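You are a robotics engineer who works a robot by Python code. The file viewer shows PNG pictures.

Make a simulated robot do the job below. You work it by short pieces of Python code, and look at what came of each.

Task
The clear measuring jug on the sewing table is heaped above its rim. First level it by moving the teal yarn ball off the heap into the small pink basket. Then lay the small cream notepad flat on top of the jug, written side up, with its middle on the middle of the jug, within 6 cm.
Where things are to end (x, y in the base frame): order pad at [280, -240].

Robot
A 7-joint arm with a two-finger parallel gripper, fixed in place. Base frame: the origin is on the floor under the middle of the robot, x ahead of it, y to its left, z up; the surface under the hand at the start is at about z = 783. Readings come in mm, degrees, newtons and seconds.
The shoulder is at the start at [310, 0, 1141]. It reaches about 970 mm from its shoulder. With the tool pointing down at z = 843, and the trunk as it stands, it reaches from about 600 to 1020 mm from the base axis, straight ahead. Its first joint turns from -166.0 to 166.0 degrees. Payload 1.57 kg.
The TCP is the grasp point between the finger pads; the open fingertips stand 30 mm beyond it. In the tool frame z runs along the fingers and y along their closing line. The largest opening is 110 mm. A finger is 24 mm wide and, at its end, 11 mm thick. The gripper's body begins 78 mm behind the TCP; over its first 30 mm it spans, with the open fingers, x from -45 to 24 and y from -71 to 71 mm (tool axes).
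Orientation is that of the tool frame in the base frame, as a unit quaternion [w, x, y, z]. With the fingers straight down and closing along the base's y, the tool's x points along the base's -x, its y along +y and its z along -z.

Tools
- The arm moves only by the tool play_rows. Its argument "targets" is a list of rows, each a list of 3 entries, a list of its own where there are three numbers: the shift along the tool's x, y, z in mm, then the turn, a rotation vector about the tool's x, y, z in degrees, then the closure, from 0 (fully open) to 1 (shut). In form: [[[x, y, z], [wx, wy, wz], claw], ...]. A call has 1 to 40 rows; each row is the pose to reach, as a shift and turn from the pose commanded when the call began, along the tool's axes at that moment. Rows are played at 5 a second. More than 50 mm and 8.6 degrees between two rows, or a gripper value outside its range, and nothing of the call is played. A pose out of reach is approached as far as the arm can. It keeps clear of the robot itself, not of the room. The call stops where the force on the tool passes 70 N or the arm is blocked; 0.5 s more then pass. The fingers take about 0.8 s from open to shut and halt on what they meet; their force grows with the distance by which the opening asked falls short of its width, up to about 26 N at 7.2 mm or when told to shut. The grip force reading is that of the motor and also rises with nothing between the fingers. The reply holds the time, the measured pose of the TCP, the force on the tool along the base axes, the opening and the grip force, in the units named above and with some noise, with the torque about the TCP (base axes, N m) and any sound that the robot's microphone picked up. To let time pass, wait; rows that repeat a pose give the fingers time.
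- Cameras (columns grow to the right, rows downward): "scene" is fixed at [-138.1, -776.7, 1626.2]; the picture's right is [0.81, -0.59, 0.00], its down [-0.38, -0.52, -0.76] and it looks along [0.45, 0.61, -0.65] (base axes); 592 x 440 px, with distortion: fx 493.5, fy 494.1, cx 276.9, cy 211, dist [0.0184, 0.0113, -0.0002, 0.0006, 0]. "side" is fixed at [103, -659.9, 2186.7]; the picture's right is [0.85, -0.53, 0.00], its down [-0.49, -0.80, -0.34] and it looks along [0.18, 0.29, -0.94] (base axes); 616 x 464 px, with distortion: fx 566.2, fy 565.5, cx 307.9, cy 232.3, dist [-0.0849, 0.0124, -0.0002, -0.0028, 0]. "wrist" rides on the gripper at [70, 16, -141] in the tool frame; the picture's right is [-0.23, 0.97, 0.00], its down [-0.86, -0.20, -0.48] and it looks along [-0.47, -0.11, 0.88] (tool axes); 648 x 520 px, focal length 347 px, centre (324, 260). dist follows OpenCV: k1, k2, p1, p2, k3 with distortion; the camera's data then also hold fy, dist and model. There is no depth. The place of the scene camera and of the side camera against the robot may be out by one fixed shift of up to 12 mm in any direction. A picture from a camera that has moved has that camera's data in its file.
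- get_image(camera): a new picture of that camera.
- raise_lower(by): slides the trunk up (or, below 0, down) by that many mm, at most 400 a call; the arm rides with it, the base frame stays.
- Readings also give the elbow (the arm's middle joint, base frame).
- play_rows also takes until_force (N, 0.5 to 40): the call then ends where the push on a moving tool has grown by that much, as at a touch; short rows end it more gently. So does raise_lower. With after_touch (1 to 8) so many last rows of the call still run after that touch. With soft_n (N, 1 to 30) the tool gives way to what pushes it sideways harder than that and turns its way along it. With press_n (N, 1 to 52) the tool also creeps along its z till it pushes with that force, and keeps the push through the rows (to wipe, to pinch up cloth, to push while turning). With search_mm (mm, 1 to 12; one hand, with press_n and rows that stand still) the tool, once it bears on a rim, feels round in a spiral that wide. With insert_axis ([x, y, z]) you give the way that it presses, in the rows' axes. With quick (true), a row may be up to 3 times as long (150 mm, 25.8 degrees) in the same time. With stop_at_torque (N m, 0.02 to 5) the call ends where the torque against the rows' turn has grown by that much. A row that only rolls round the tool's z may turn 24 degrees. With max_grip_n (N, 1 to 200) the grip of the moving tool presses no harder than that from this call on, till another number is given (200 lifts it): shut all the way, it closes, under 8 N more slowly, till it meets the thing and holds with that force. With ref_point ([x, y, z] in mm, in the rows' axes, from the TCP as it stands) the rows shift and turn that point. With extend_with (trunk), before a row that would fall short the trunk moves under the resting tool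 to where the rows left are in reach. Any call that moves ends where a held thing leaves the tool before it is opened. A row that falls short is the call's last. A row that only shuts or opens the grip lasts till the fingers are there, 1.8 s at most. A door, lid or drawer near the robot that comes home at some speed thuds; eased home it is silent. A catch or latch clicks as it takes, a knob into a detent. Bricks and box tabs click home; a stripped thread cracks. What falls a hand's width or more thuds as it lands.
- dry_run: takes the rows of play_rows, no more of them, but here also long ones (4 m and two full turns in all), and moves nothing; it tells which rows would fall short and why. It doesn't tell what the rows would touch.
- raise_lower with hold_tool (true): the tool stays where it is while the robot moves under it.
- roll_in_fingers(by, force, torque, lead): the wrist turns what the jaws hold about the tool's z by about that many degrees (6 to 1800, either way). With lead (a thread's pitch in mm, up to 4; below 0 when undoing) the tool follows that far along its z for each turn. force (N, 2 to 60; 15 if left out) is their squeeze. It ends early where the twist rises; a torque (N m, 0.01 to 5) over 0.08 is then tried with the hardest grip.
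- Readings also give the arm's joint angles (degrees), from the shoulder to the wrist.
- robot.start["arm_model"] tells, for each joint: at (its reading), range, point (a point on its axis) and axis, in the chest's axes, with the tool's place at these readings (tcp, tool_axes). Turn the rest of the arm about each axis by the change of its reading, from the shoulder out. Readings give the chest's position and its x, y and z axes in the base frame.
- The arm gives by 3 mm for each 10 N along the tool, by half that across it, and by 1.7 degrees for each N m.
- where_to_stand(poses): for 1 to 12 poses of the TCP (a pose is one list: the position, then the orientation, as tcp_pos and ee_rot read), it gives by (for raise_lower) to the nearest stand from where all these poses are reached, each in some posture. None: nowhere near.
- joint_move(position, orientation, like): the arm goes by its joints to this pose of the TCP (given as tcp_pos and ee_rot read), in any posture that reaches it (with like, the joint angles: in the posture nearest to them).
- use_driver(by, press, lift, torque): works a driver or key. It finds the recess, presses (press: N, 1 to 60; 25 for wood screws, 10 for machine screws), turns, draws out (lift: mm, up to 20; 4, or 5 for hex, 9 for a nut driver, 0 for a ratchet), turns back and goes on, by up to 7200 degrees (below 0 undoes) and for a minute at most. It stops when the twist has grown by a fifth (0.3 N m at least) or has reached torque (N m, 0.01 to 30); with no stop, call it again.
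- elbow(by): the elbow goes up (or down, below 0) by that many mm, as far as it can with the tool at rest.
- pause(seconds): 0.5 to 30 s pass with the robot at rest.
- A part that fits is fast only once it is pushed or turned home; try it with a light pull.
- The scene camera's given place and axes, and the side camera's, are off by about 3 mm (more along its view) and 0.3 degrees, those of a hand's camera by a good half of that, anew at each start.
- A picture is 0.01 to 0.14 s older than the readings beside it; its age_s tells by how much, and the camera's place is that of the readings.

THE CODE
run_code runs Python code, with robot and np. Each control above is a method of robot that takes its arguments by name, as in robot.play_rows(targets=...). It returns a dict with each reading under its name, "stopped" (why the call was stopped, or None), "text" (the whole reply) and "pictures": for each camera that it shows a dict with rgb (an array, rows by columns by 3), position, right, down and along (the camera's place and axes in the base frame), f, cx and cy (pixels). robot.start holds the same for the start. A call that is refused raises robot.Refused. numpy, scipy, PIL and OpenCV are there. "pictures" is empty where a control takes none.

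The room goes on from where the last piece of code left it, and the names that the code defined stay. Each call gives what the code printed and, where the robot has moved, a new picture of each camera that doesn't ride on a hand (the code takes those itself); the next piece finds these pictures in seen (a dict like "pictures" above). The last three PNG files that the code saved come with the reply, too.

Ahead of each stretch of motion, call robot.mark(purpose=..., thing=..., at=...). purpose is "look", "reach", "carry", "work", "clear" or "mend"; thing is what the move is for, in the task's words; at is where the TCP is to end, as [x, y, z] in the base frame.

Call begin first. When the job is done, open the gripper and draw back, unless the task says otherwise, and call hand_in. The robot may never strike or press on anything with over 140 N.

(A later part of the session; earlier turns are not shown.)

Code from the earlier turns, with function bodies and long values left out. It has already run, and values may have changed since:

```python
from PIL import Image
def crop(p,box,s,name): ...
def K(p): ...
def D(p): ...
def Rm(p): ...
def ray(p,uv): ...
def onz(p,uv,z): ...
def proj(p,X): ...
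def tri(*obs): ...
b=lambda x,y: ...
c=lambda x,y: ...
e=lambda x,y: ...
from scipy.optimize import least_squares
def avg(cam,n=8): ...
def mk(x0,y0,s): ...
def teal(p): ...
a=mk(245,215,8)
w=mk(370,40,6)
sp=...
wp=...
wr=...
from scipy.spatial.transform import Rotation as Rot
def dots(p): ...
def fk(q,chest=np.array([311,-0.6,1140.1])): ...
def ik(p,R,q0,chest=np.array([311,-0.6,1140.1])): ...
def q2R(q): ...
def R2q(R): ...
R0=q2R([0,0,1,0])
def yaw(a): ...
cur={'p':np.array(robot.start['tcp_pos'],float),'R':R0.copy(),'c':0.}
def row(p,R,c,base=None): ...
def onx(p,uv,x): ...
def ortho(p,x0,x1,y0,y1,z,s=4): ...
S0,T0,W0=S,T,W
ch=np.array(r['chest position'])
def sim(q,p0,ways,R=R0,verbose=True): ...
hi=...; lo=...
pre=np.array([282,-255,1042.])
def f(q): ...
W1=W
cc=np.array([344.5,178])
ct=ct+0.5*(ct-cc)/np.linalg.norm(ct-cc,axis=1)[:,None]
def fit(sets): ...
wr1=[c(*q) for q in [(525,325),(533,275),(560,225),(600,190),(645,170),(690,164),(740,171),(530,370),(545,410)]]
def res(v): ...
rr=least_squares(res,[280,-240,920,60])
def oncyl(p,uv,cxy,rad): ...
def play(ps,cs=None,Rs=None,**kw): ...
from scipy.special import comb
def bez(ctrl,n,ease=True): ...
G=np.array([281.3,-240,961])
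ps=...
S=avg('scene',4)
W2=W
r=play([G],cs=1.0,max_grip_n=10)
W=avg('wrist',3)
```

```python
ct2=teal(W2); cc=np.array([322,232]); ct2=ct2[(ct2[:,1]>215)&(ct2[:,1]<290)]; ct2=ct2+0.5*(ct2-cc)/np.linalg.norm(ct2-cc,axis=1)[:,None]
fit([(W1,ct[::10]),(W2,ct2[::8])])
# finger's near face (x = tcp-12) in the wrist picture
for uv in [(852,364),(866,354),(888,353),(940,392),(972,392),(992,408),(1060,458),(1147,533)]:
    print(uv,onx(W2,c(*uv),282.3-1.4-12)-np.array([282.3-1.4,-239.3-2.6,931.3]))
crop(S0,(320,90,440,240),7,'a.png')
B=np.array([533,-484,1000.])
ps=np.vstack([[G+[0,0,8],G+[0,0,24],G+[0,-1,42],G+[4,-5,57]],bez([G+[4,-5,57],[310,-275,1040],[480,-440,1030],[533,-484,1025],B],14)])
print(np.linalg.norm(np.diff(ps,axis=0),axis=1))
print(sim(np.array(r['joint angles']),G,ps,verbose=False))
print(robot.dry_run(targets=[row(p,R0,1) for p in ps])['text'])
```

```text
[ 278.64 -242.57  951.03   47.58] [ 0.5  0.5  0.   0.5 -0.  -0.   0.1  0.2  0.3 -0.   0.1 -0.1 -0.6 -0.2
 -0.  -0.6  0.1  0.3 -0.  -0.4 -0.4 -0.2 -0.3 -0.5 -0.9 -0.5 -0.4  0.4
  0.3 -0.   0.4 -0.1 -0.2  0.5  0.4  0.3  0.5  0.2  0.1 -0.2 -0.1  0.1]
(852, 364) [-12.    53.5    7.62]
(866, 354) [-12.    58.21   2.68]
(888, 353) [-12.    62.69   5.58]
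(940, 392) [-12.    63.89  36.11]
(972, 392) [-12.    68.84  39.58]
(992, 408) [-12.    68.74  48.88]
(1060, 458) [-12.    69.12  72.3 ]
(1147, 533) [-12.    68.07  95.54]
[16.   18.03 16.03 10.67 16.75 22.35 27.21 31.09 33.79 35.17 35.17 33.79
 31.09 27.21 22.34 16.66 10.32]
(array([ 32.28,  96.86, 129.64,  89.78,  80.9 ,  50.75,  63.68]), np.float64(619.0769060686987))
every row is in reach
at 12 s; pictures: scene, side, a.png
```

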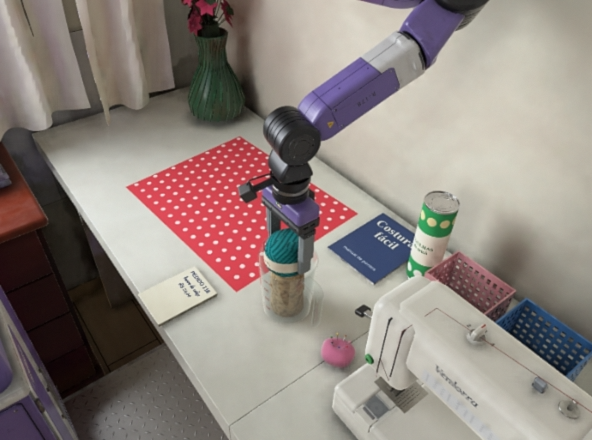

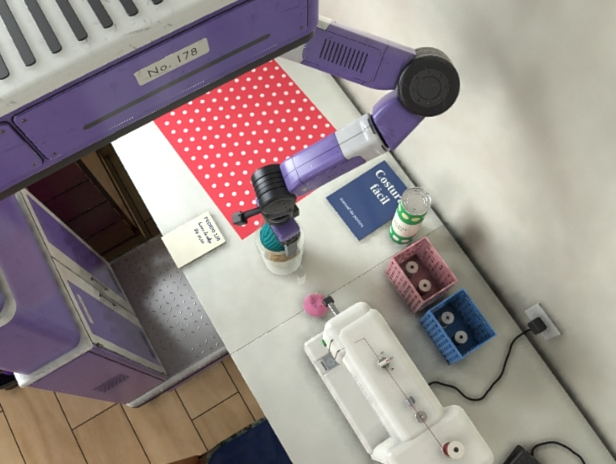

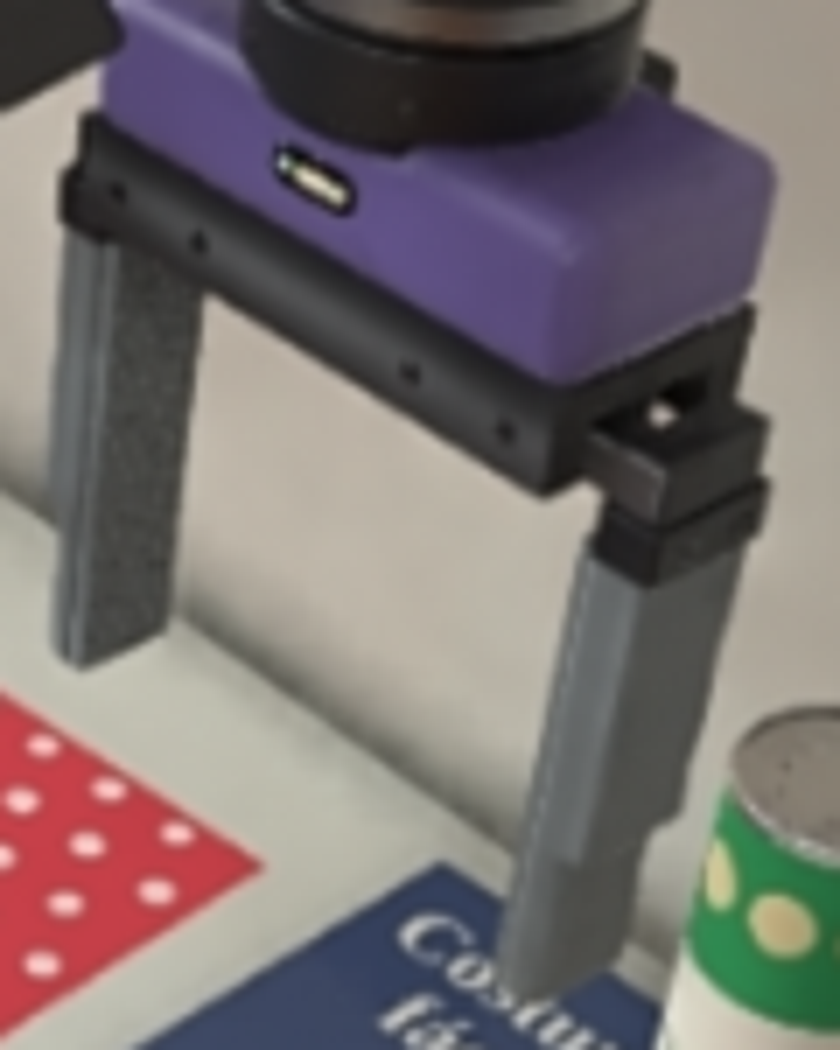

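```python
def ikj(p,R,q0,j1):
    def f(q):
        x,Rr,_=fk(q,ch); return np.r_[x-p,300*Rot.from_matrix(Rr@R.T).as_rotvec(),q[0]-j1]
    return least_squares(f,q0,bounds=(lo,hi)).x
ch=np.array(r['chest position'])
L=np.array([284,-244,1024.])
qa,_=sim(np.array(r['joint angles']),G,[L])
for j1 in [37,40]:
    qb=ikj(B,R0,np.array([36,100,136,90,75,45,65.]),j1);print(qb)
    for s in np.linspace(0,1,9):
        x,Rr,pt=fk(qa+(qb-qa)*s,ch);print(x.round(0),np.degrees(Rot.from_matrix(Rr@R0.T).as_rotvec()).round(0),pt[3].round(0))
k=mk(480,280,8)
print([onx(T0,k(*q),690).round(0) for q in [(466,184),(643,432),(524,479),(360,252)]])
```

```text
[ 284. -244. 1024.] [ 42.  95. 132. 144. 123.  63. -12.] 0.0 [ 575. -274. 1441.]
[ 37.   101.53 137.97  89.27  72.28  43.54  66.55]
[ 284. -244. 1024.] [-0. -0.  0.] [ 575. -274. 1441.]
[ 310. -269. 1008.] [ 3. -2. -1.] [ 578. -271. 1446.]
[ 337. -295.  995.] [ 5. -4. -1.] [ 581. -268. 1451.]
[ 365. -322.  986.] [ 7. -4. -1.] [ 584. -265. 1455.]
[ 393. -351.  980.] [ 8. -4. -1.] [ 586. -262. 1460.]
[ 424. -382.  979.] [ 7. -3. -1.] [ 589. -258. 1465.]
[ 457. -415.  981.] [ 6. -2. -0.] [ 591. -255. 1470.]
[ 493. -449.  988.] [ 4. -1. -0.] [ 594. -252. 1475.]
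[ 533. -484. 1000.] [ 0.  0. -0.] [ 596. -248. 1480.]
[ 40.   103.94 142.91  89.27  66.76  39.57  68.78]
[ 284. -244. 1024.] [-0. -0.  0.] [ 575. -274. 1441.]
[ 311. -265. 1006.] [ 4. -3. -1.] [ 577. -273. 1447.]
[ 339. -287.  993.] [ 7. -4. -2.] [ 578. -271. 1454.]
[ 366. -312.  983.] [ 9. -4. -2.] [ 579. -269. 1461.]
[ 395. -340.  977.] [10. -4. -1.] [ 580. -268. 1467.]
[ 425. -372.  976.] [ 9. -3. -1.] [ 581. -266. 1474.]
[ 457. -406.  978.] [ 8. -1. -0.] [ 581. -264. 1481.]
[ 493. -444.  986.] [ 4. -0. -0.] [ 582. -262. 1488.]
[ 533. -484. 1000.] [-0.  0. -0.] [ 583. -260. 1494.]
[array([ 690., -695.,  959.]), array([ 690., -777.,  955.]), array([ 690., -776.,  872.]), array([ 690., -696.,  874.])]
at 12 s; pictures: none, as the robot has not moved
```

```python
robot.mark(purpose='carry',thing='teal yarn ball',at=[533,-484,912])
ps=[G+[0,0,8],G+[0,0,25],G+[0,-2,44],G+[4,-8,61],G+[10,-17,72]]
print(robot.dry_run(targets=[row(p,R0,1) for p in ps])['text'])
r=play(ps)
assert not r['stopped'] and 65<r['width']<95 and r['tcp_pos'][2]>1026
B=np.array([533,-484,1022.])
qa=np.array(r['joint angles']);qb=ikj(B,R0,np.array([36,100,136,90,75,45,65.]),38)
path=np.array([fk(qa+(qb-qa)*s,ch)[0] for s in np.linspace(0,1,9)]);print(path)
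assert path[:,2].min()>992
r=robot.joint_move(position=B.tolist(),orientation=[0,0,1,0],like=qb.tolist());print(r['text'])
cur['p']=B.copy()
W=avg('wrist',4);crop(W,(0,0,648,400),2,'c.png')
S=avg('scene',4);T=avg('side',4)
```

```text
every row is in reach
stopped: None
time_s: 13.3
tcp_pos: [291.7, -258.9, 1033.6]
ee_rot: [-0.002, 0.0, 1.0, 0.001]
force: [1.2, 0.6, -0.8]
moment: [-0.01, -0.04, -0.03]
width: 73.8
gripper_force: 7.7
joint angles: [40.7, 97.5, 129.6, 143.5, 119.4, 61.1, -9.1]
elbow: [580.1, -267.6, 1457.3]
joints allow a turn about the tool's z of: [200.0, -200.0]
trunk travel left (down, up): [-606.0, 4.0]
chest position: [308.7, -0.2, 1431.2]
chest axes: [[1.0, 0.0, -0.0004], [0.0, 1.0, 0.0005], [0.0004, -0.0005, 1.0]]
[[ 288.37 -257.24 1035.34]
 [ 314.76 -279.55 1020.73]
 [ 341.55 -302.98 1009.7 ]
 [ 368.92 -328.07 1002.08]
 [ 397.32 -355.21  997.89]
 [ 427.33 -384.58  997.31]
 [ 459.57 -416.12 1000.73]
 [ 494.65 -449.48 1008.72]
 [ 533.   -484.   1022.  ]]
time_s: 16.2
tcp_pos: [531.4, -484.2, 1021.8]
ee_rot: [0.001, 0.001, 1.0, 0.002]
force: [0.5, -0.2, -0.8]
moment: [-0.04, 0.01, -0.02]
width: 69.4
gripper_force: 8.1
joint angles: [37.1, 105.1, 138.0, 91.7, 69.7, 43.7, 66.8]
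elbow: [592.1, -246.2, 1502.0]
trunk travel left (down, up): [-606.0, 4.0]
chest position: [308.9, -0.5, 1430.2]
chest axes: [[1.0, 0.0, -0.0006], [0.0, 1.0, 0.0008], [0.0006, -0.0008, 1.0]]
at 16 s; pictures: scene, side, c.png
```

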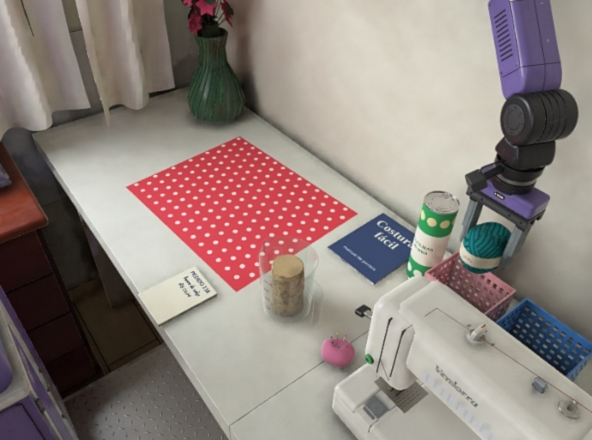

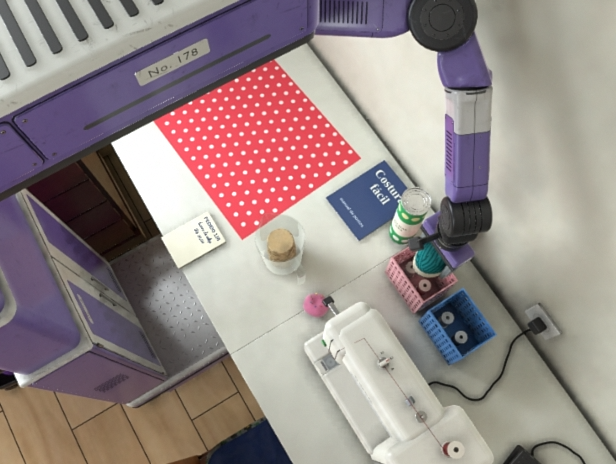

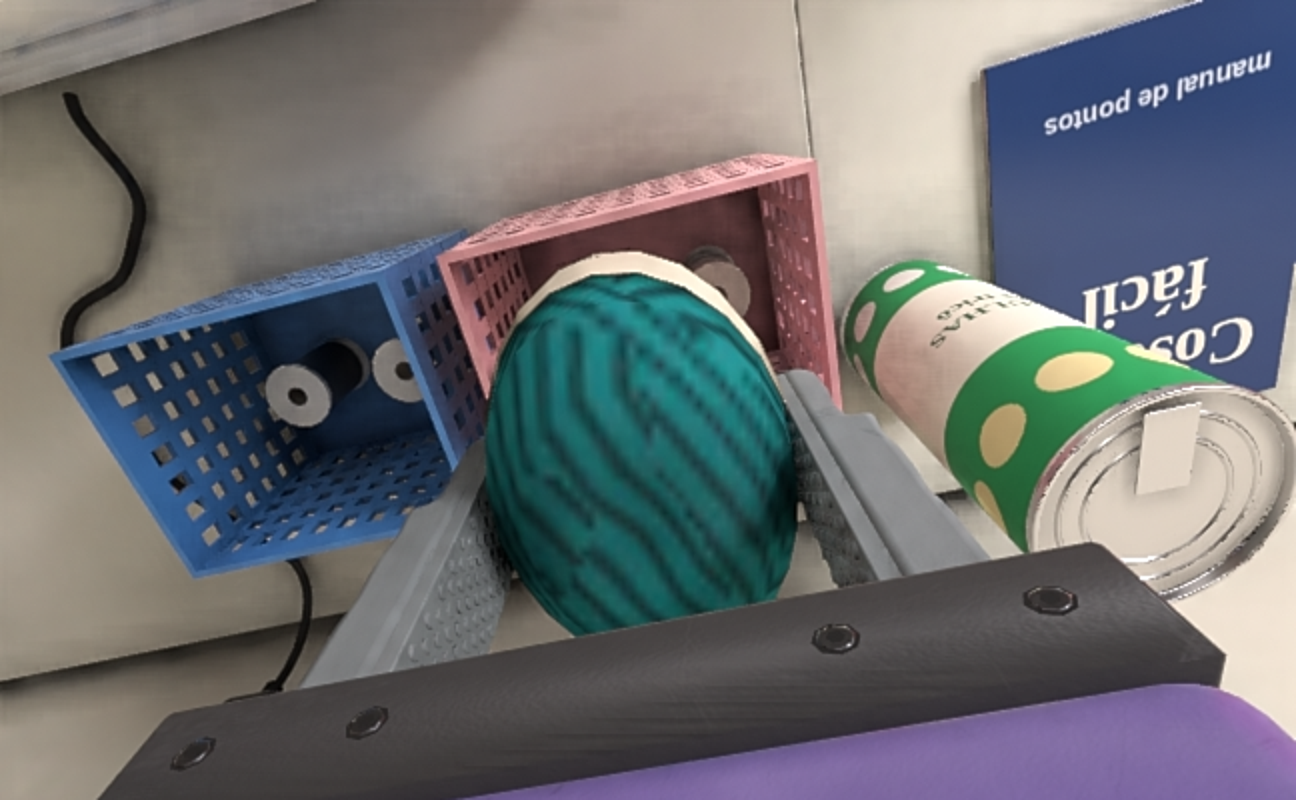

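```python
W3=W;S3=S;T3=T
print(tri((W3,c(437,256)),(W0,mk(260,225,8)(180,545))),tri((W3,c(817,159)),(W0,mk(260,225,8)(828,420))))
for z in [905,909]:
    print([onz(W3,c(*q),z).round(1) for q in [(437,256),(817,159),(449,264),(806,172),(829,390),(840,400)]])
    print('blue',[onz(W3,c(*q),z).round(1) for q in [(49,354),(387,270),(195,577),(62,361),(201,568)]])
crop(S3,(420,170,560,330),6,'a.png')
for s in (-1,1):
    for dx in (-12,12): print((proj(S3,[531.4+dx,-484.2+s*(34.7+11),991.8])[0]-[420,170]+.5)*6)
Image.fromarray(np.hstack([ortho(p,465,605,-570,-400,909,3) for p in (S0,T0,W3)])).save('c.png')
```

```text
(array([ 479.4, -547.8,  910.6]), [0.5, 0.5]) (array([ 479.3, -417.2,  912.8]), [0.7, 0.7])
[array([ 479.8, -549. ,  905. ]), array([ 480.1, -414.9,  905. ]), array([ 483.3, -545.8,  905. ]), array([ 483.1, -419. ,  905. ]), array([ 560.5, -419.5,  905. ]), array([ 565.5, -415.8,  905. ])]
blue [array([ 479.1, -703.7,  905. ]), array([ 480.2, -568. ,  905. ]), array([ 581.9, -703.7,  905. ]), array([ 482.6, -700.7,  905. ]), array([ 578.2, -698.6,  905. ])]
[array([ 479.5, -547.7,  909. ]), array([ 479.8, -415.8,  909. ]), array([ 483. , -544.6,  909. ]), array([ 482.8, -419.7,  909. ]), array([ 558.9, -420.3,  909. ]), array([ 563.9, -416.6,  909. ])]
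blue [array([ 478.9, -700.1,  909. ]), array([ 479.9, -566.5,  909. ]), array([ 580.1, -700.1,  909. ]), array([ 482.3, -697.1,  909. ]), array([ 576.5, -695. ,  909. ])]
[476.63 596.81]
[526.8  561.01]
[217.22 419.25]
[267.15 387.69]
at 16 s; pictures: a.png, c.png
```

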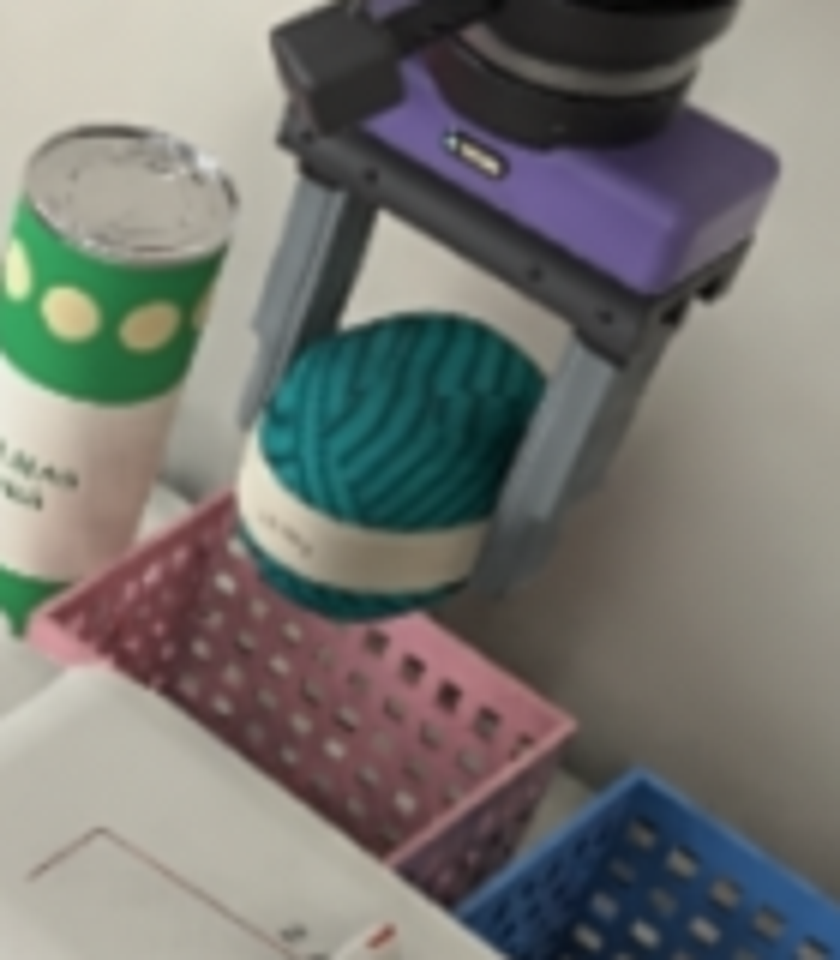

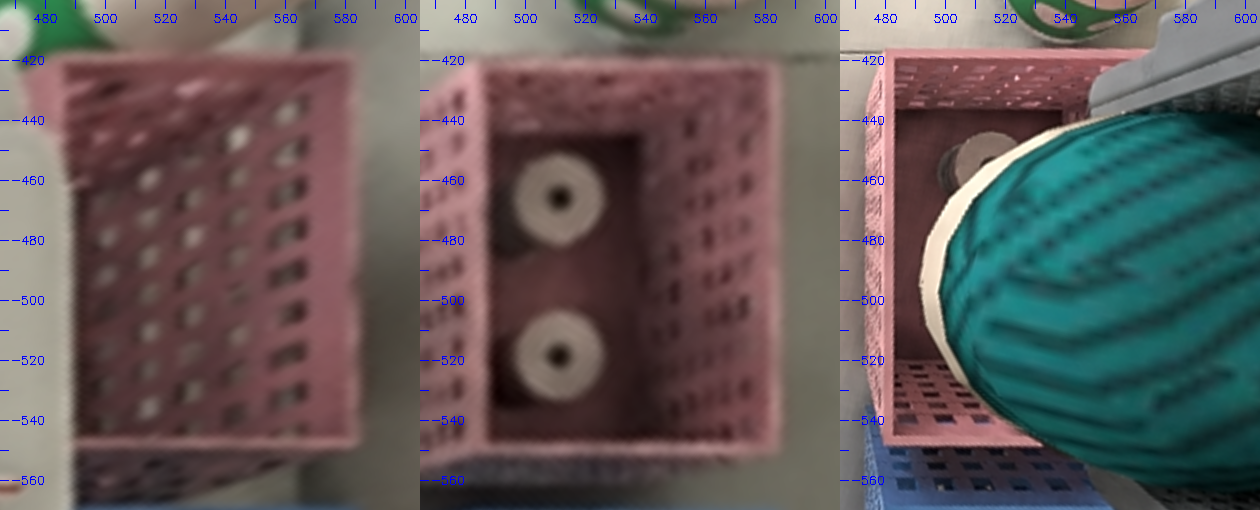

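```python
X,Y=532.3,-479.7
r=play([[532.8,-482.5,1015],[532.5,-480.5,1002],[X,Y,986],[X,Y,972],[X,Y,962]])
r=play([[X,Y,z] for z in np.linspace(957,905,11)],until_force=6)
W=avg('wrist',3);crop(W,(100,60,550,340),3,'c.png')
S=avg('scene',3);crop(S,(420,170,560,330),6,'a.png')
```

```text
stopped: None
time_s: 17.6
tcp_pos: [532.9, -478.5, 962.5]
ee_rot: [0.001, 0.001, 1.0, 0.002]
force: [0.4, -0.7, -0.9]
moment: [0.01, -0.01, -0.04]
width: 69.4
gripper_force: 8.1
joint angles: [31.9, 91.6, 129.4, 87.5, 86.0, 50.9, 62.6]
elbow: [616.6, -227.6, 1417.4]
joints allow a turn about the tool's z of: [110.0, -240.0]
trunk travel left (down, up): [-606.0, 4.0]
chest position: [310.4, -1.1, 1430.9]
chest axes: [[1.0, 0.0, -0.0006], [0.0, 1.0, 0.0007], [0.0006, -0.0007, 1.0]]
stopped: None
time_s: 20.2
tcp_pos: [531.9, -478.5, 905.0]
ee_rot: [0.001, 0.001, 1.0, 0.002]
force: [-0.5, -0.3, -0.4]
moment: [-0.01, -0.01, 0.02]
width: 69.4
gripper_force: 7.7
joint angles: [32.5, 83.1, 128.6, 80.5, 91.2, 51.1, 64.2]
elbow: [611.3, -229.1, 1365.2]
joints allow a turn about the tool's z of: [100.0, -240.0]
trunk travel left (down, up): [-606.0, 4.0]
chest position: [310.9, -1.5, 1431.1]
chest axes: [[1.0, 0.0, -0.0006], [0.0, 1.0, 0.0008], [0.0006, -0.0008, 1.0]]
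at 20 s; pictures: scene, side, c.png, a.png
```

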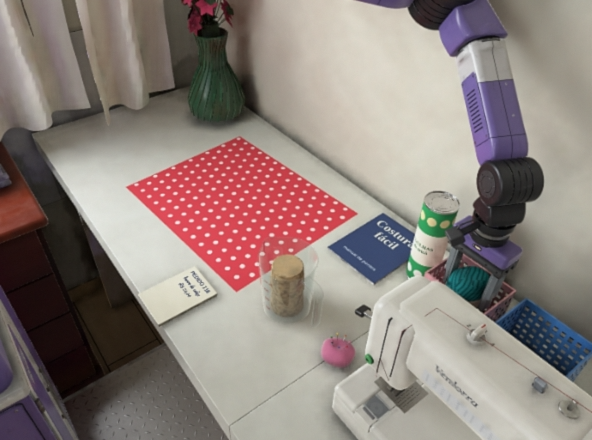

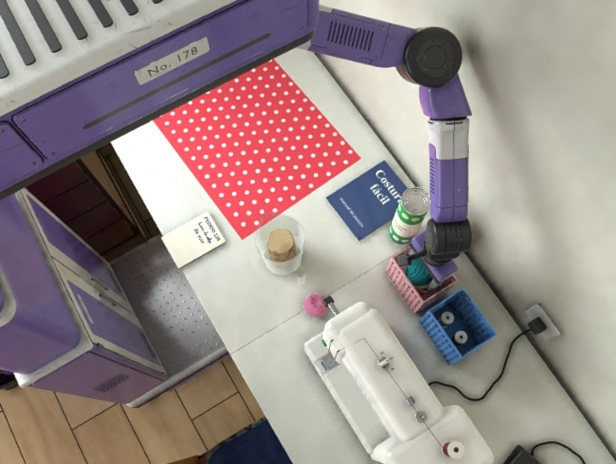

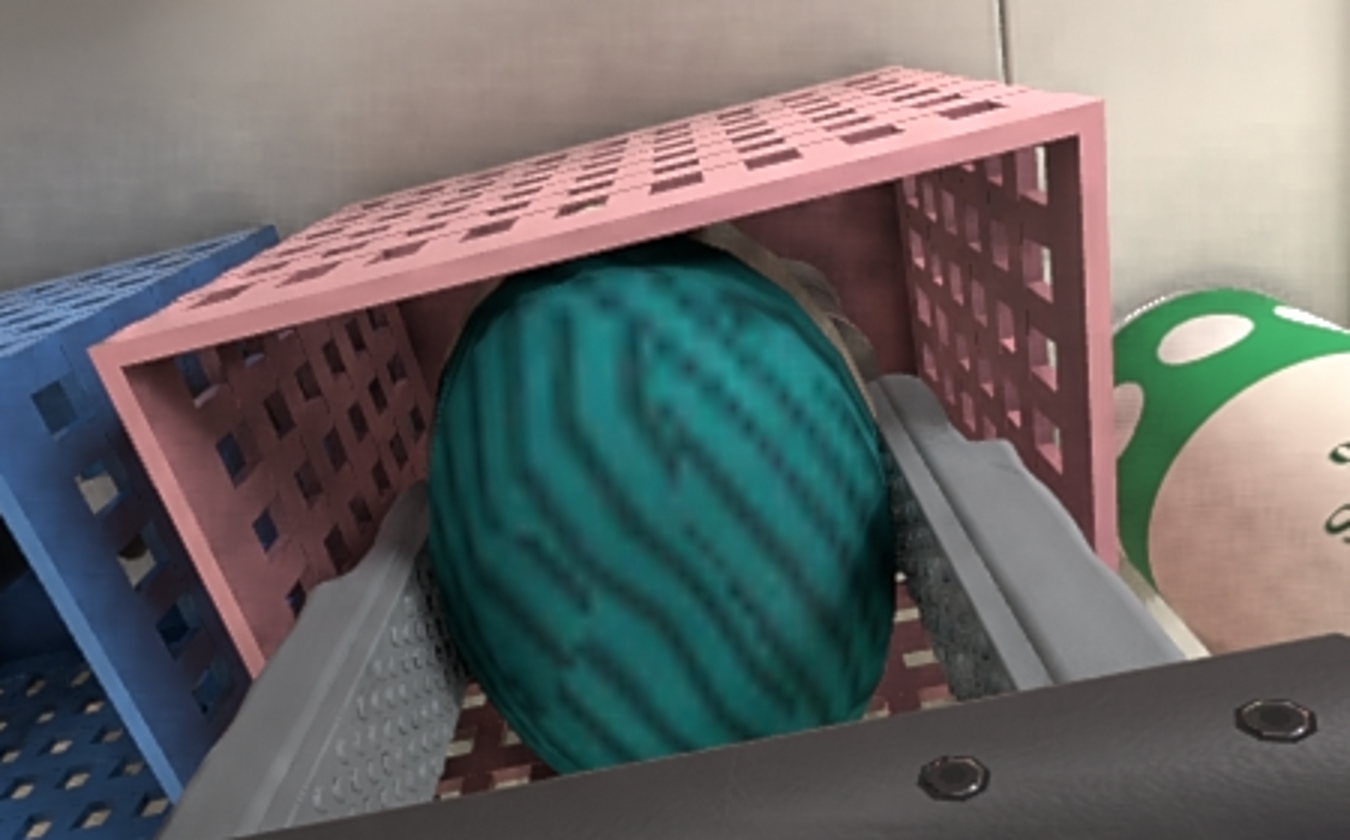

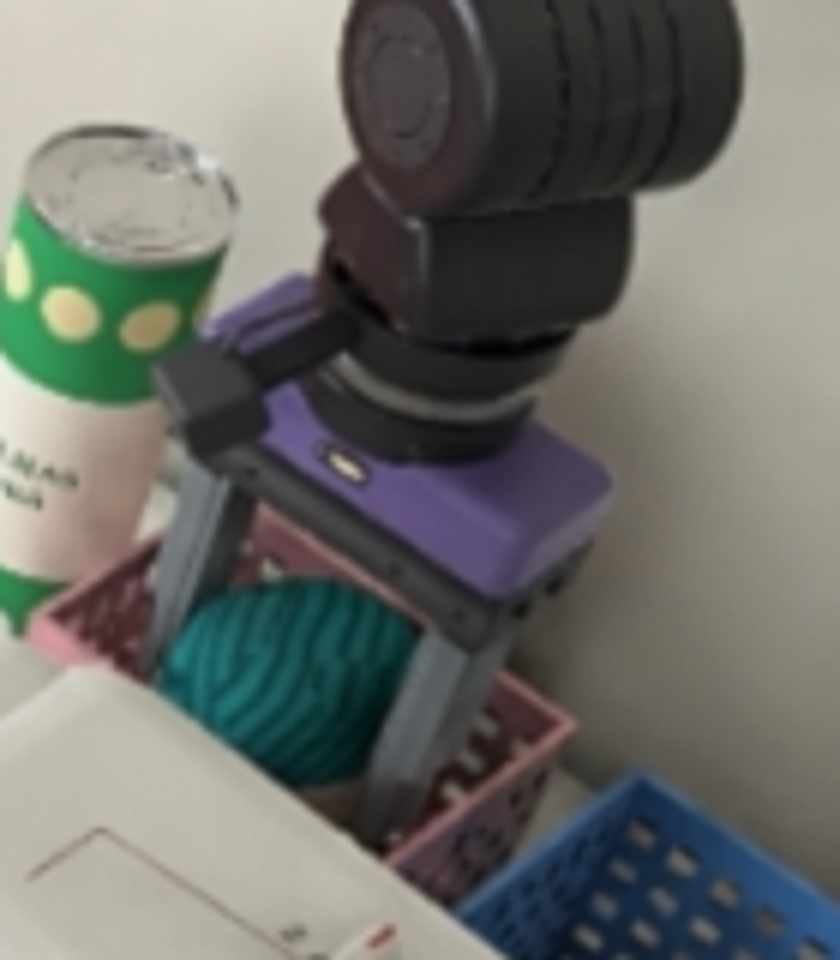

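```python
W4=W
k=mk(100,60,3)
print(tri((W3,c(449,264)),(W4,k(121,365))),tri((W3,c(806,172)),(W4,k(1079,135))))
print('spool top in jug',tri((S3,(287.5,266)),(T3,(281,242))))
print('small spool',tri((W3,c(720,287)),(W0,c(688,568)),(T0,b(815,291))))
print([onz(W4,k(*q),911) for q in [(121,365),(1079,135),(262,665),(1094,540)]],W4['position'])
crop(S3,(245,225,335,335),8,'a.png');crop(T3,(240,200,330,290),9,'b.png')
Image.fromarray(np.vstack([ortho(p,15,195,-150,-15,791,4) for p in (S3,T3)])).save('c.png')
```

```text
(array([ 482.6, -545.2,  907.5]), [0.5, 0.5]) (array([ 481.7, -421.3,  918.1]), [0.4, 0.4])
spool top in jug (array([ 279.5, -247.4,  905.8]), [3.0, 3.0])
small spool (array([ 527.2, -453.7,  846.2]), [4.4, 1.1, 4.2])
[array([ 481.66, -543.27,  911.  ]), array([ 482.46, -418.73,  911.  ]), array([ 529.34, -544.44,  911.  ]), array([ 537.3 , -419.16,  911.  ])] [ 460.8 -464.  1046.9]
at 20 s; pictures: a.png, b.png, c.png
```

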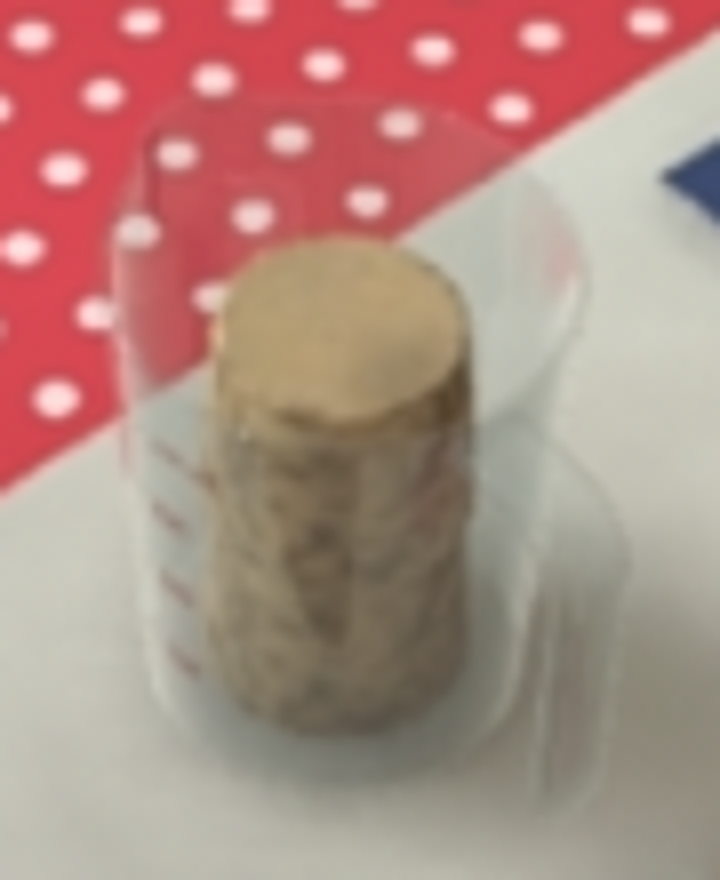

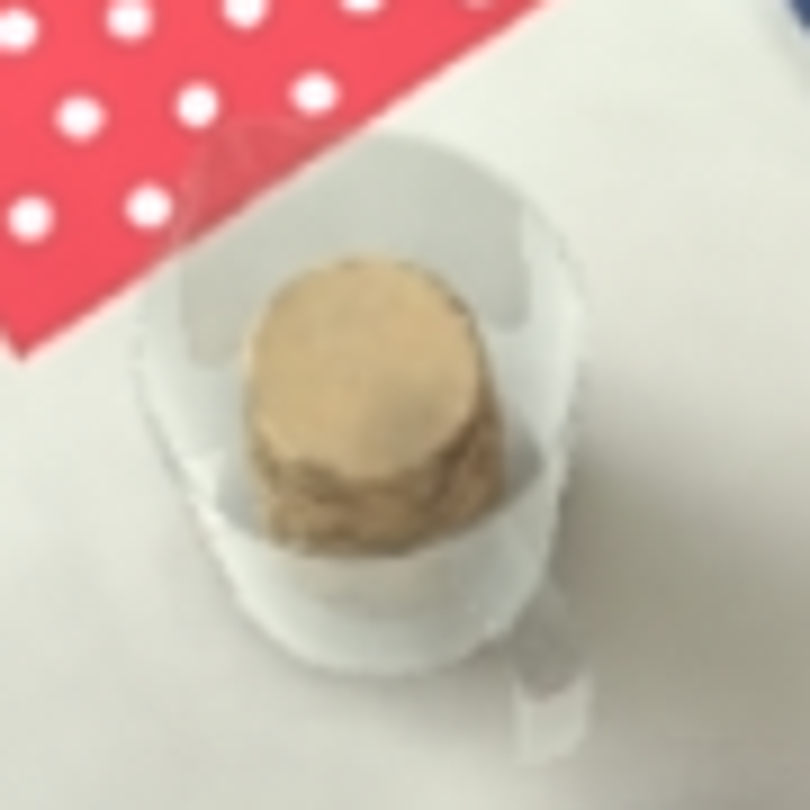

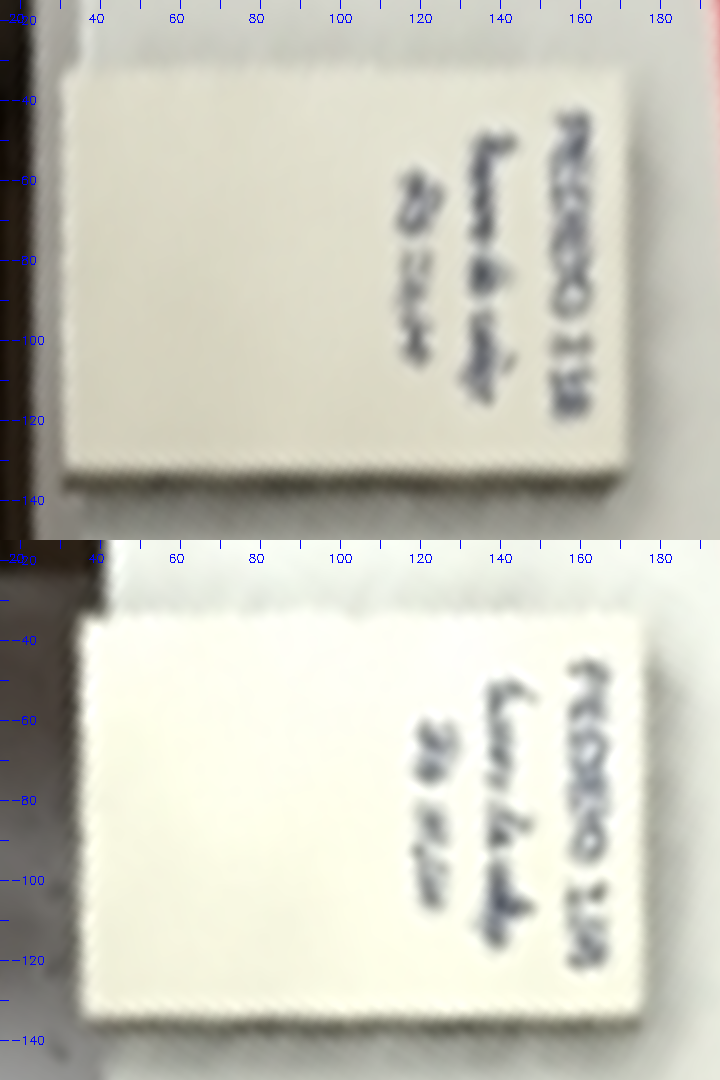

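```python
robot.mark(purpose='clear',thing='teal yarn ball',at=[530,-479,1000])
r=play([[X,Y,904],[X,Y,903],[X,Y,903]],cs=[0.3,0.21,1-96/110])
assert r['width']>92
zs=[908,917,929,944,962,980,993,1000]
r=play([[X,Y,z] for z in zs],cs=[1-96/110,1-96/110,1-100/110,1-100/110,1-100/110,0,0,0])
W=avg('wrist',3);crop(W,(100,30,550,340),3,'c.png')
S=avg('scene',3);crop(S,(420,170,560,330),6,'a.png')
```

```text
stopped: None
time_s: 20.9
tcp_pos: [532.8, -479.7, 902.8]
ee_rot: [0.0, 0.001, 1.0, 0.003]
force: [0.7, -1.1, 1.6]
moment: [0.04, -0.08, 0.05]
width: 92.9
gripper_force: 0.1
joint angles: [32.7, 82.8, 128.6, 80.1, 91.1, 51.1, 64.4]
elbow: [611.9, -227.0, 1362.1]
joints allow a turn about the tool's z of: [100.0, -240.0]
trunk travel left (down, up): [-606.0, 4.0]
chest position: [310.9, -1.3, 1431.2]
chest axes: [[1.0, 0.0, -0.0005], [0.0, 1.0, 0.0006], [0.0005, -0.0006, 1.0]]
stopped: None
time_s: 23.0
tcp_pos: [532.6, -478.4, 1000.1]
ee_rot: [-0.002, 0.002, 1.0, 0.0]
force: [-0.2, -0.1, -1.7]
moment: [-0.02, 0.04, -0.01]
width: 95.0
gripper_force: 0.1
joint angles: [28.4, 92.9, 123.7, 91.0, 87.0, 56.1, 62.4]
elbow: [631.2, -207.0, 1430.8]
joints allow a turn about the tool's z of: [110.0, -240.0]
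trunk travel left (down, up): [-606.0, 4.0]
chest position: [311.0, -1.4, 1431.0]
chest axes: [[1.0, 0.0, -0.0006], [0.0, 1.0, 0.0007], [0.0006, -0.0007, 1.0]]
at 27 s; pictures: scene, side, c.png, a.png
```

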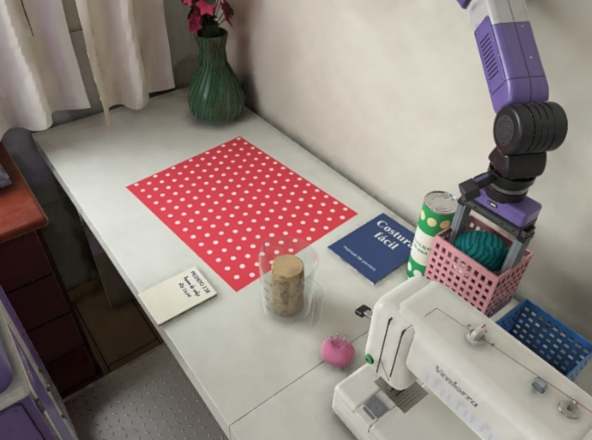

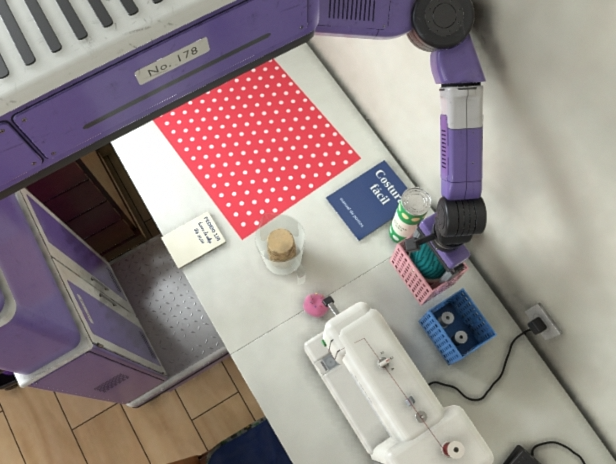

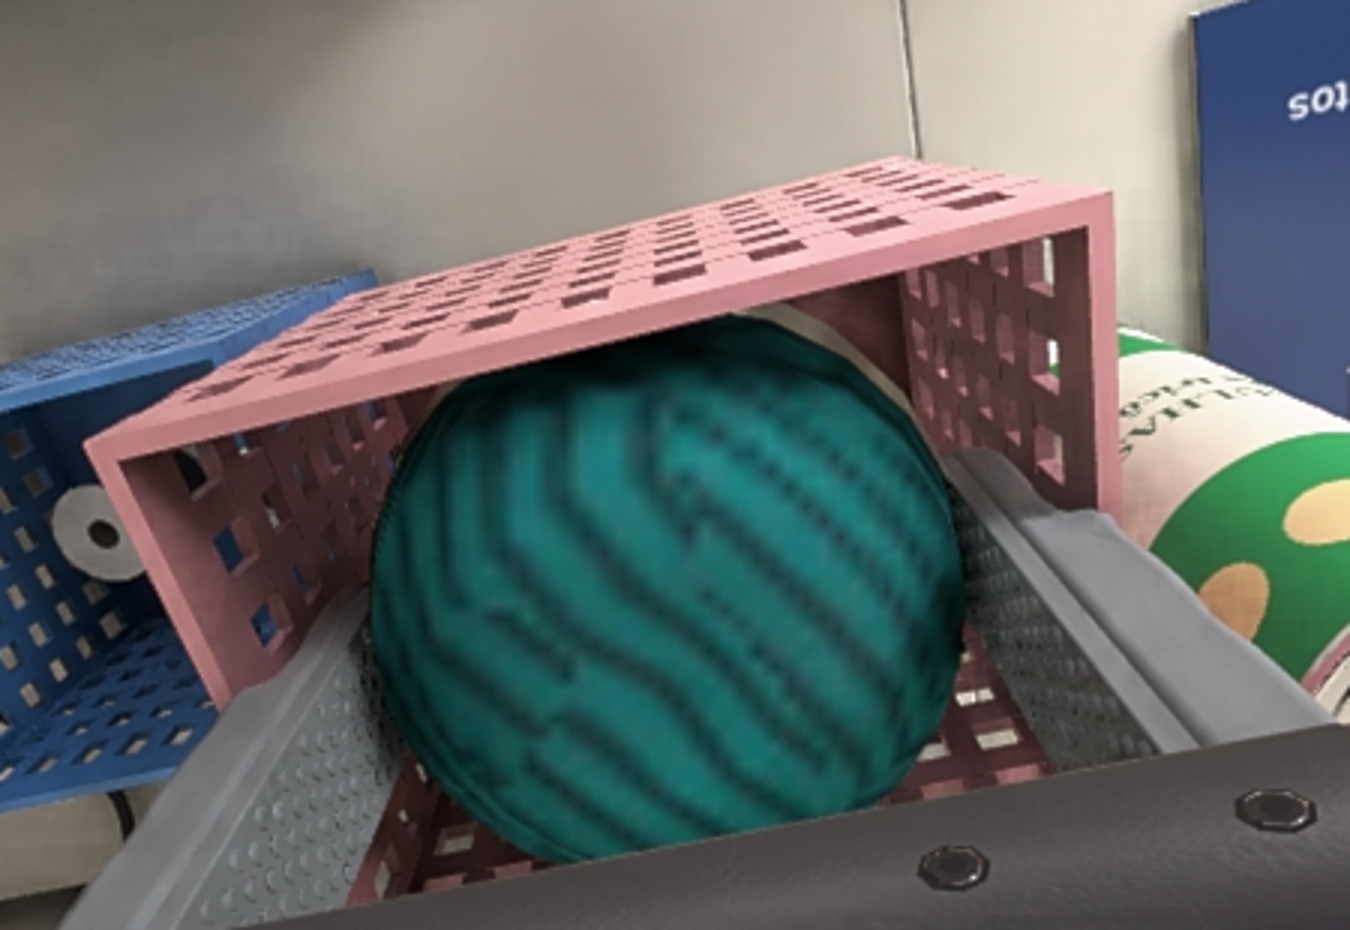

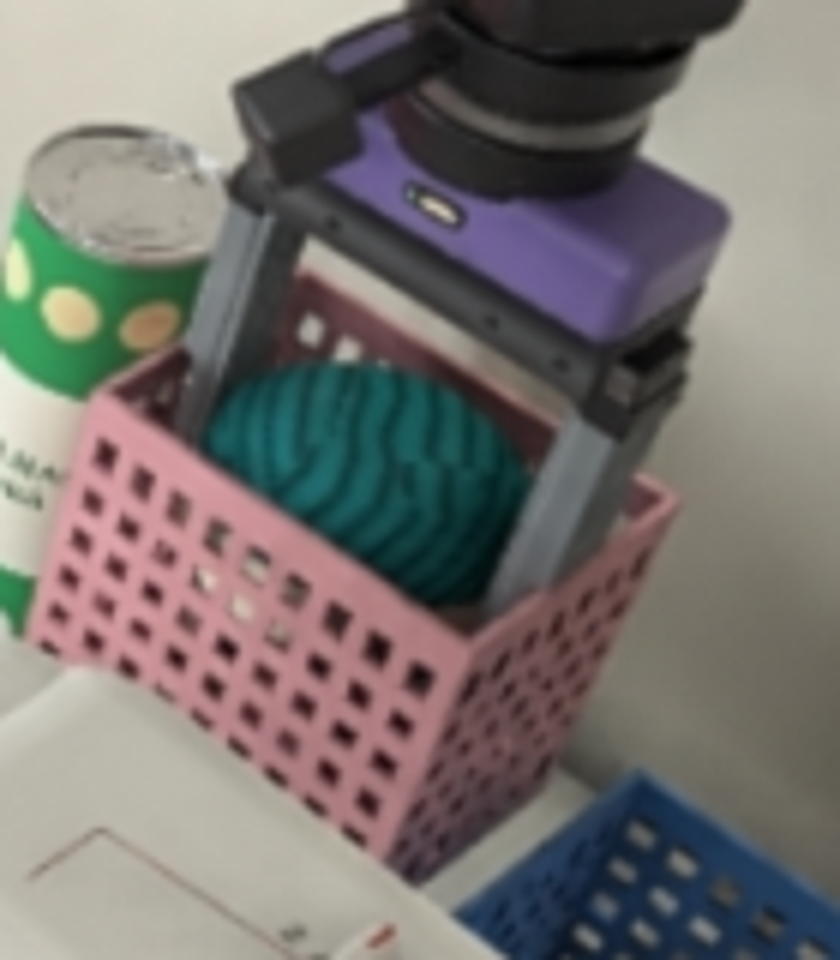

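```python
robot.mark(purpose='mend',thing='small pink basket',at=[X,Y,903])
r=play([[X,Y,z] for z in [995,983,966,948,932,921,914]],cs=0.0)
r=play([[X,Y,z] for z in [911,908,906,904,902.5]],cs=0.0,until_force=4)
W=avg('wrist',3);crop(W,(100,30,550,340),3,'c.png')
S=avg('scene',3);crop(S,(420,170,560,330),6,'a.png')
```

```text
stopped: None
time_s: 29.6
tcp_pos: [533.1, -480.6, 913.3]
ee_rot: [-0.002, 0.002, 1.0, 0.0]
force: [-0.2, 0.3, -1.9]
moment: [-0.04, 0.0, 0.01]
width: 95.0
gripper_force: 0.0
joint angles: [31.7, 83.5, 127.6, 81.3, 91.2, 51.8, 64.5]
elbow: [612.8, -222.4, 1365.6]
joints allow a turn about the tool's z of: [100.0, -270.0]
trunk travel left (down, up): [-606.0, 4.0]
chest position: [311.0, -1.5, 1431.1]
chest axes: [[1.0, 0.0, -0.0006], [0.0, 1.0, 0.0008], [0.0006, -0.0008, 1.0]]
stopped: None
time_s: 31.3
tcp_pos: [532.5, -479.9, 903.9]
ee_rot: [-0.001, 0.0, 1.0, 0.002]
force: [-1.7, -0.5, 3.0]
moment: [0.28, -0.11, 0.02]
width: 95.0
gripper_force: 0.1
joint angles: [32.3, 82.4, 128.0, 79.9, 91.5, 51.5, 64.8]
elbow: [610.5, -223.3, 1359.7]
joints allow a turn about the tool's z of: [100.0, -240.0]
trunk travel left (down, up): [-606.0, 4.0]
chest position: [310.8, -1.4, 1431.2]
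chest axes: [[1.0, 0.0, -0.0005], [0.0, 1.0, 0.0007], [0.0005, -0.0007, 1.0]]
at 36 s; pictures: scene, side, c.png, a.png
```

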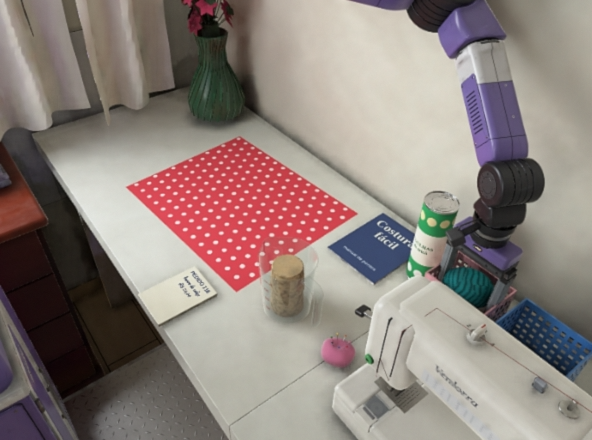

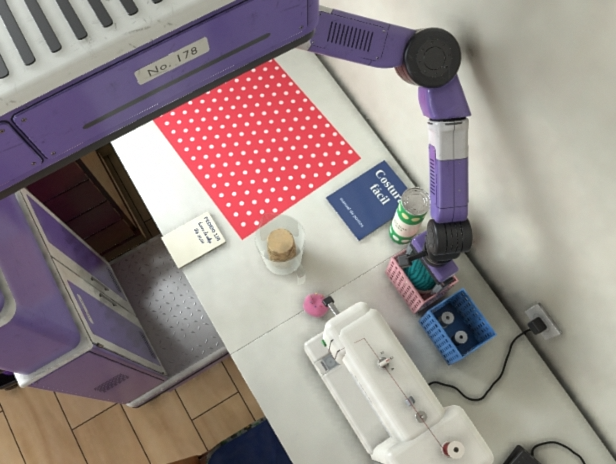

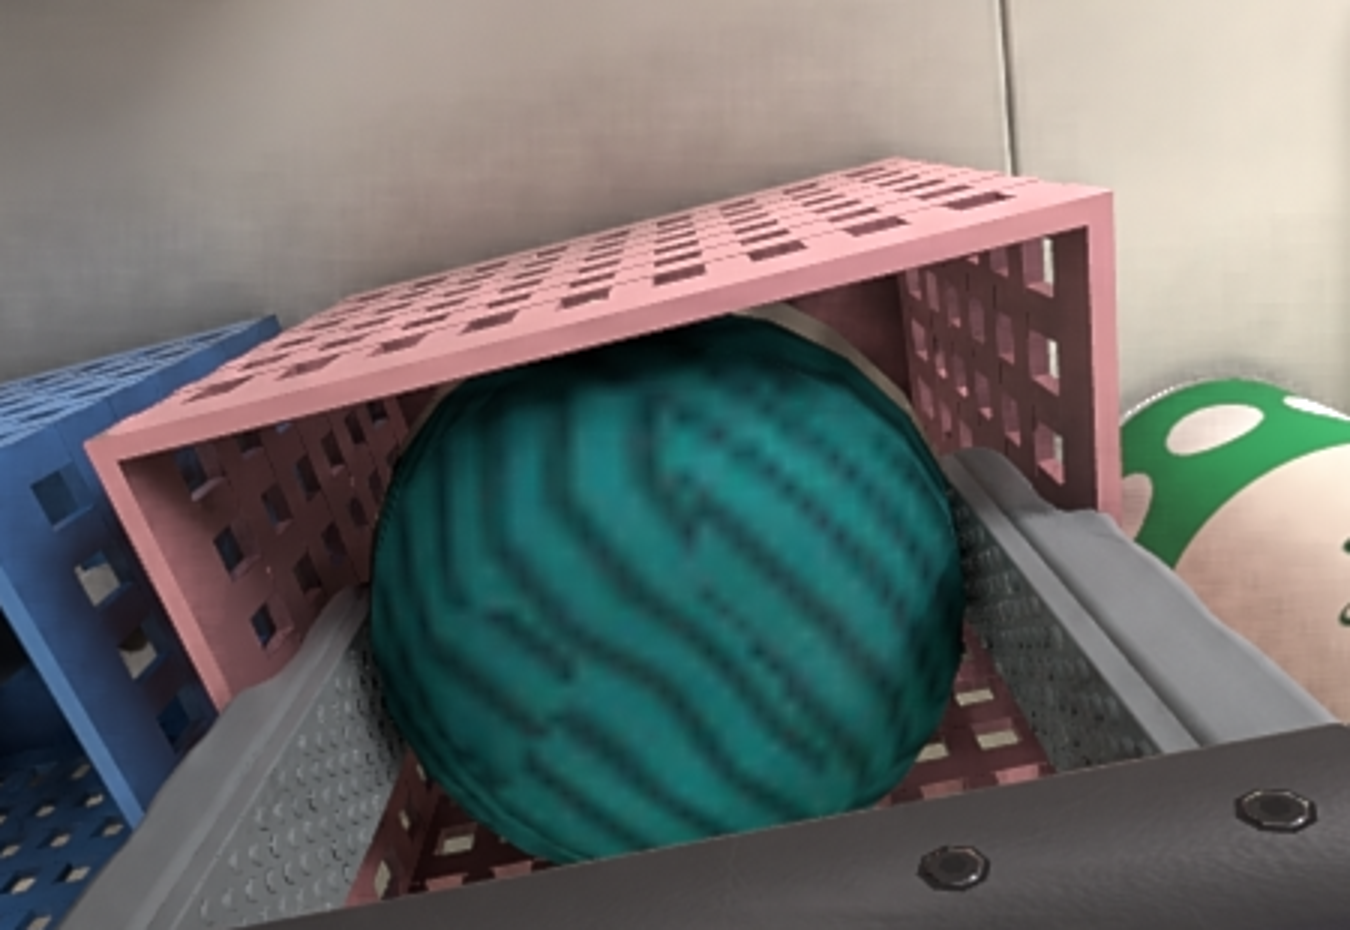

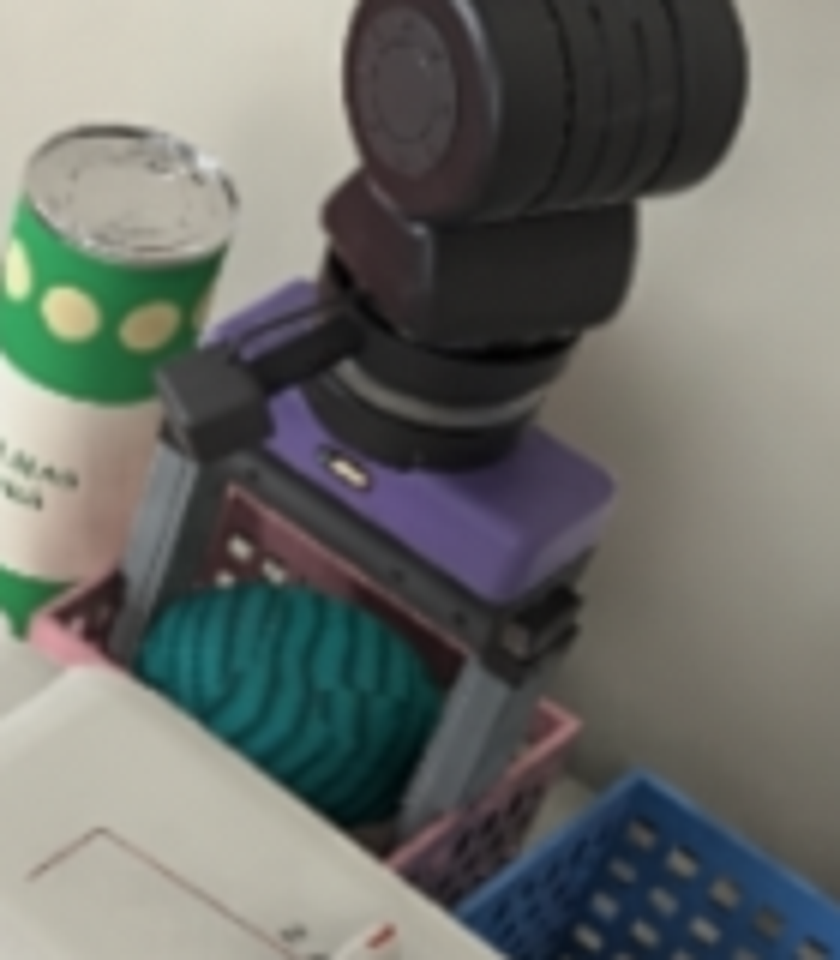

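```python
k89=1-89/110
r=play([[X,Y,902.5]],cs=k89)
assert r['width']<92
r=play([[X,Y,907],[X,Y,913],[X,Y,918]],cs=k89)
W=avg('wrist',1);crop(W,(100,30,550,340),3,'c.png')
S=avg('scene',1);crop(S,(420,170,560,330),6,'a.png')
```

```text
stopped: stopped in row 1: the held thing left the tool; the commanded pose is now the measured one
time_s: 38.7
tcp_pos: [532.6, -479.4, 903.4]
ee_rot: [-0.001, 0.001, 1.0, 0.0]
force: [-0.6, 0.5, 0.9]
mean force: [0.2, 0.15, 2.4]
moment: [0.05, 0.0, 0.01]
width: 88.5
gripper_force: 0.5
joint angles: [32.2, 82.4, 128.0, 80.1, 91.7, 51.3, 64.6]
elbow: [613.7, -223.9, 1358.4]
joints allow a turn about the tool's z of: [100.0, -240.0]
trunk travel left (down, up): [-608.0, 2.0]
chest position: [310.9, -1.3, 1431.0]
chest axes: [[1.0, 0.0, -0.0005], [0.0, 1.0, 0.0007], [0.0005, -0.0007, 1.0]]
stopped in row 1: the held thing left the tool; the commanded pose is now the measured one
stopped: stopped in row 2: the held thing left the tool; the commanded pose is now the measured one
time_s: 39.3
tcp_pos: [533.1, -480.7, 906.5]
ee_rot: [-0.001, 0.001, 1.0, -0.001]
force: [-0.3, 0.6, -1.5]
moment: [-0.06, -0.03, 0.0]
width: 88.5
gripper_force: 1.0
joint angles: [32.0, 82.9, 127.9, 80.6, 91.7, 51.4, 64.4]
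elbow: [616.2, -225.0, 1360.4]
joints allow a turn about the tool's z of: [100.0, -240.0]
trunk travel left (down, up): [-608.0, 2.0]
chest position: [310.9, -1.4, 1431.0]
chest axes: [[1.0, 0.0, -0.0006], [0.0, 1.0, 0.0007], [0.0006, -0.0007, 1.0]]
stopped in row 2: the held thing left the tool; the commanded pose is now the measured one
at 40 s; pictures: scene, side, c.png, a.png
```

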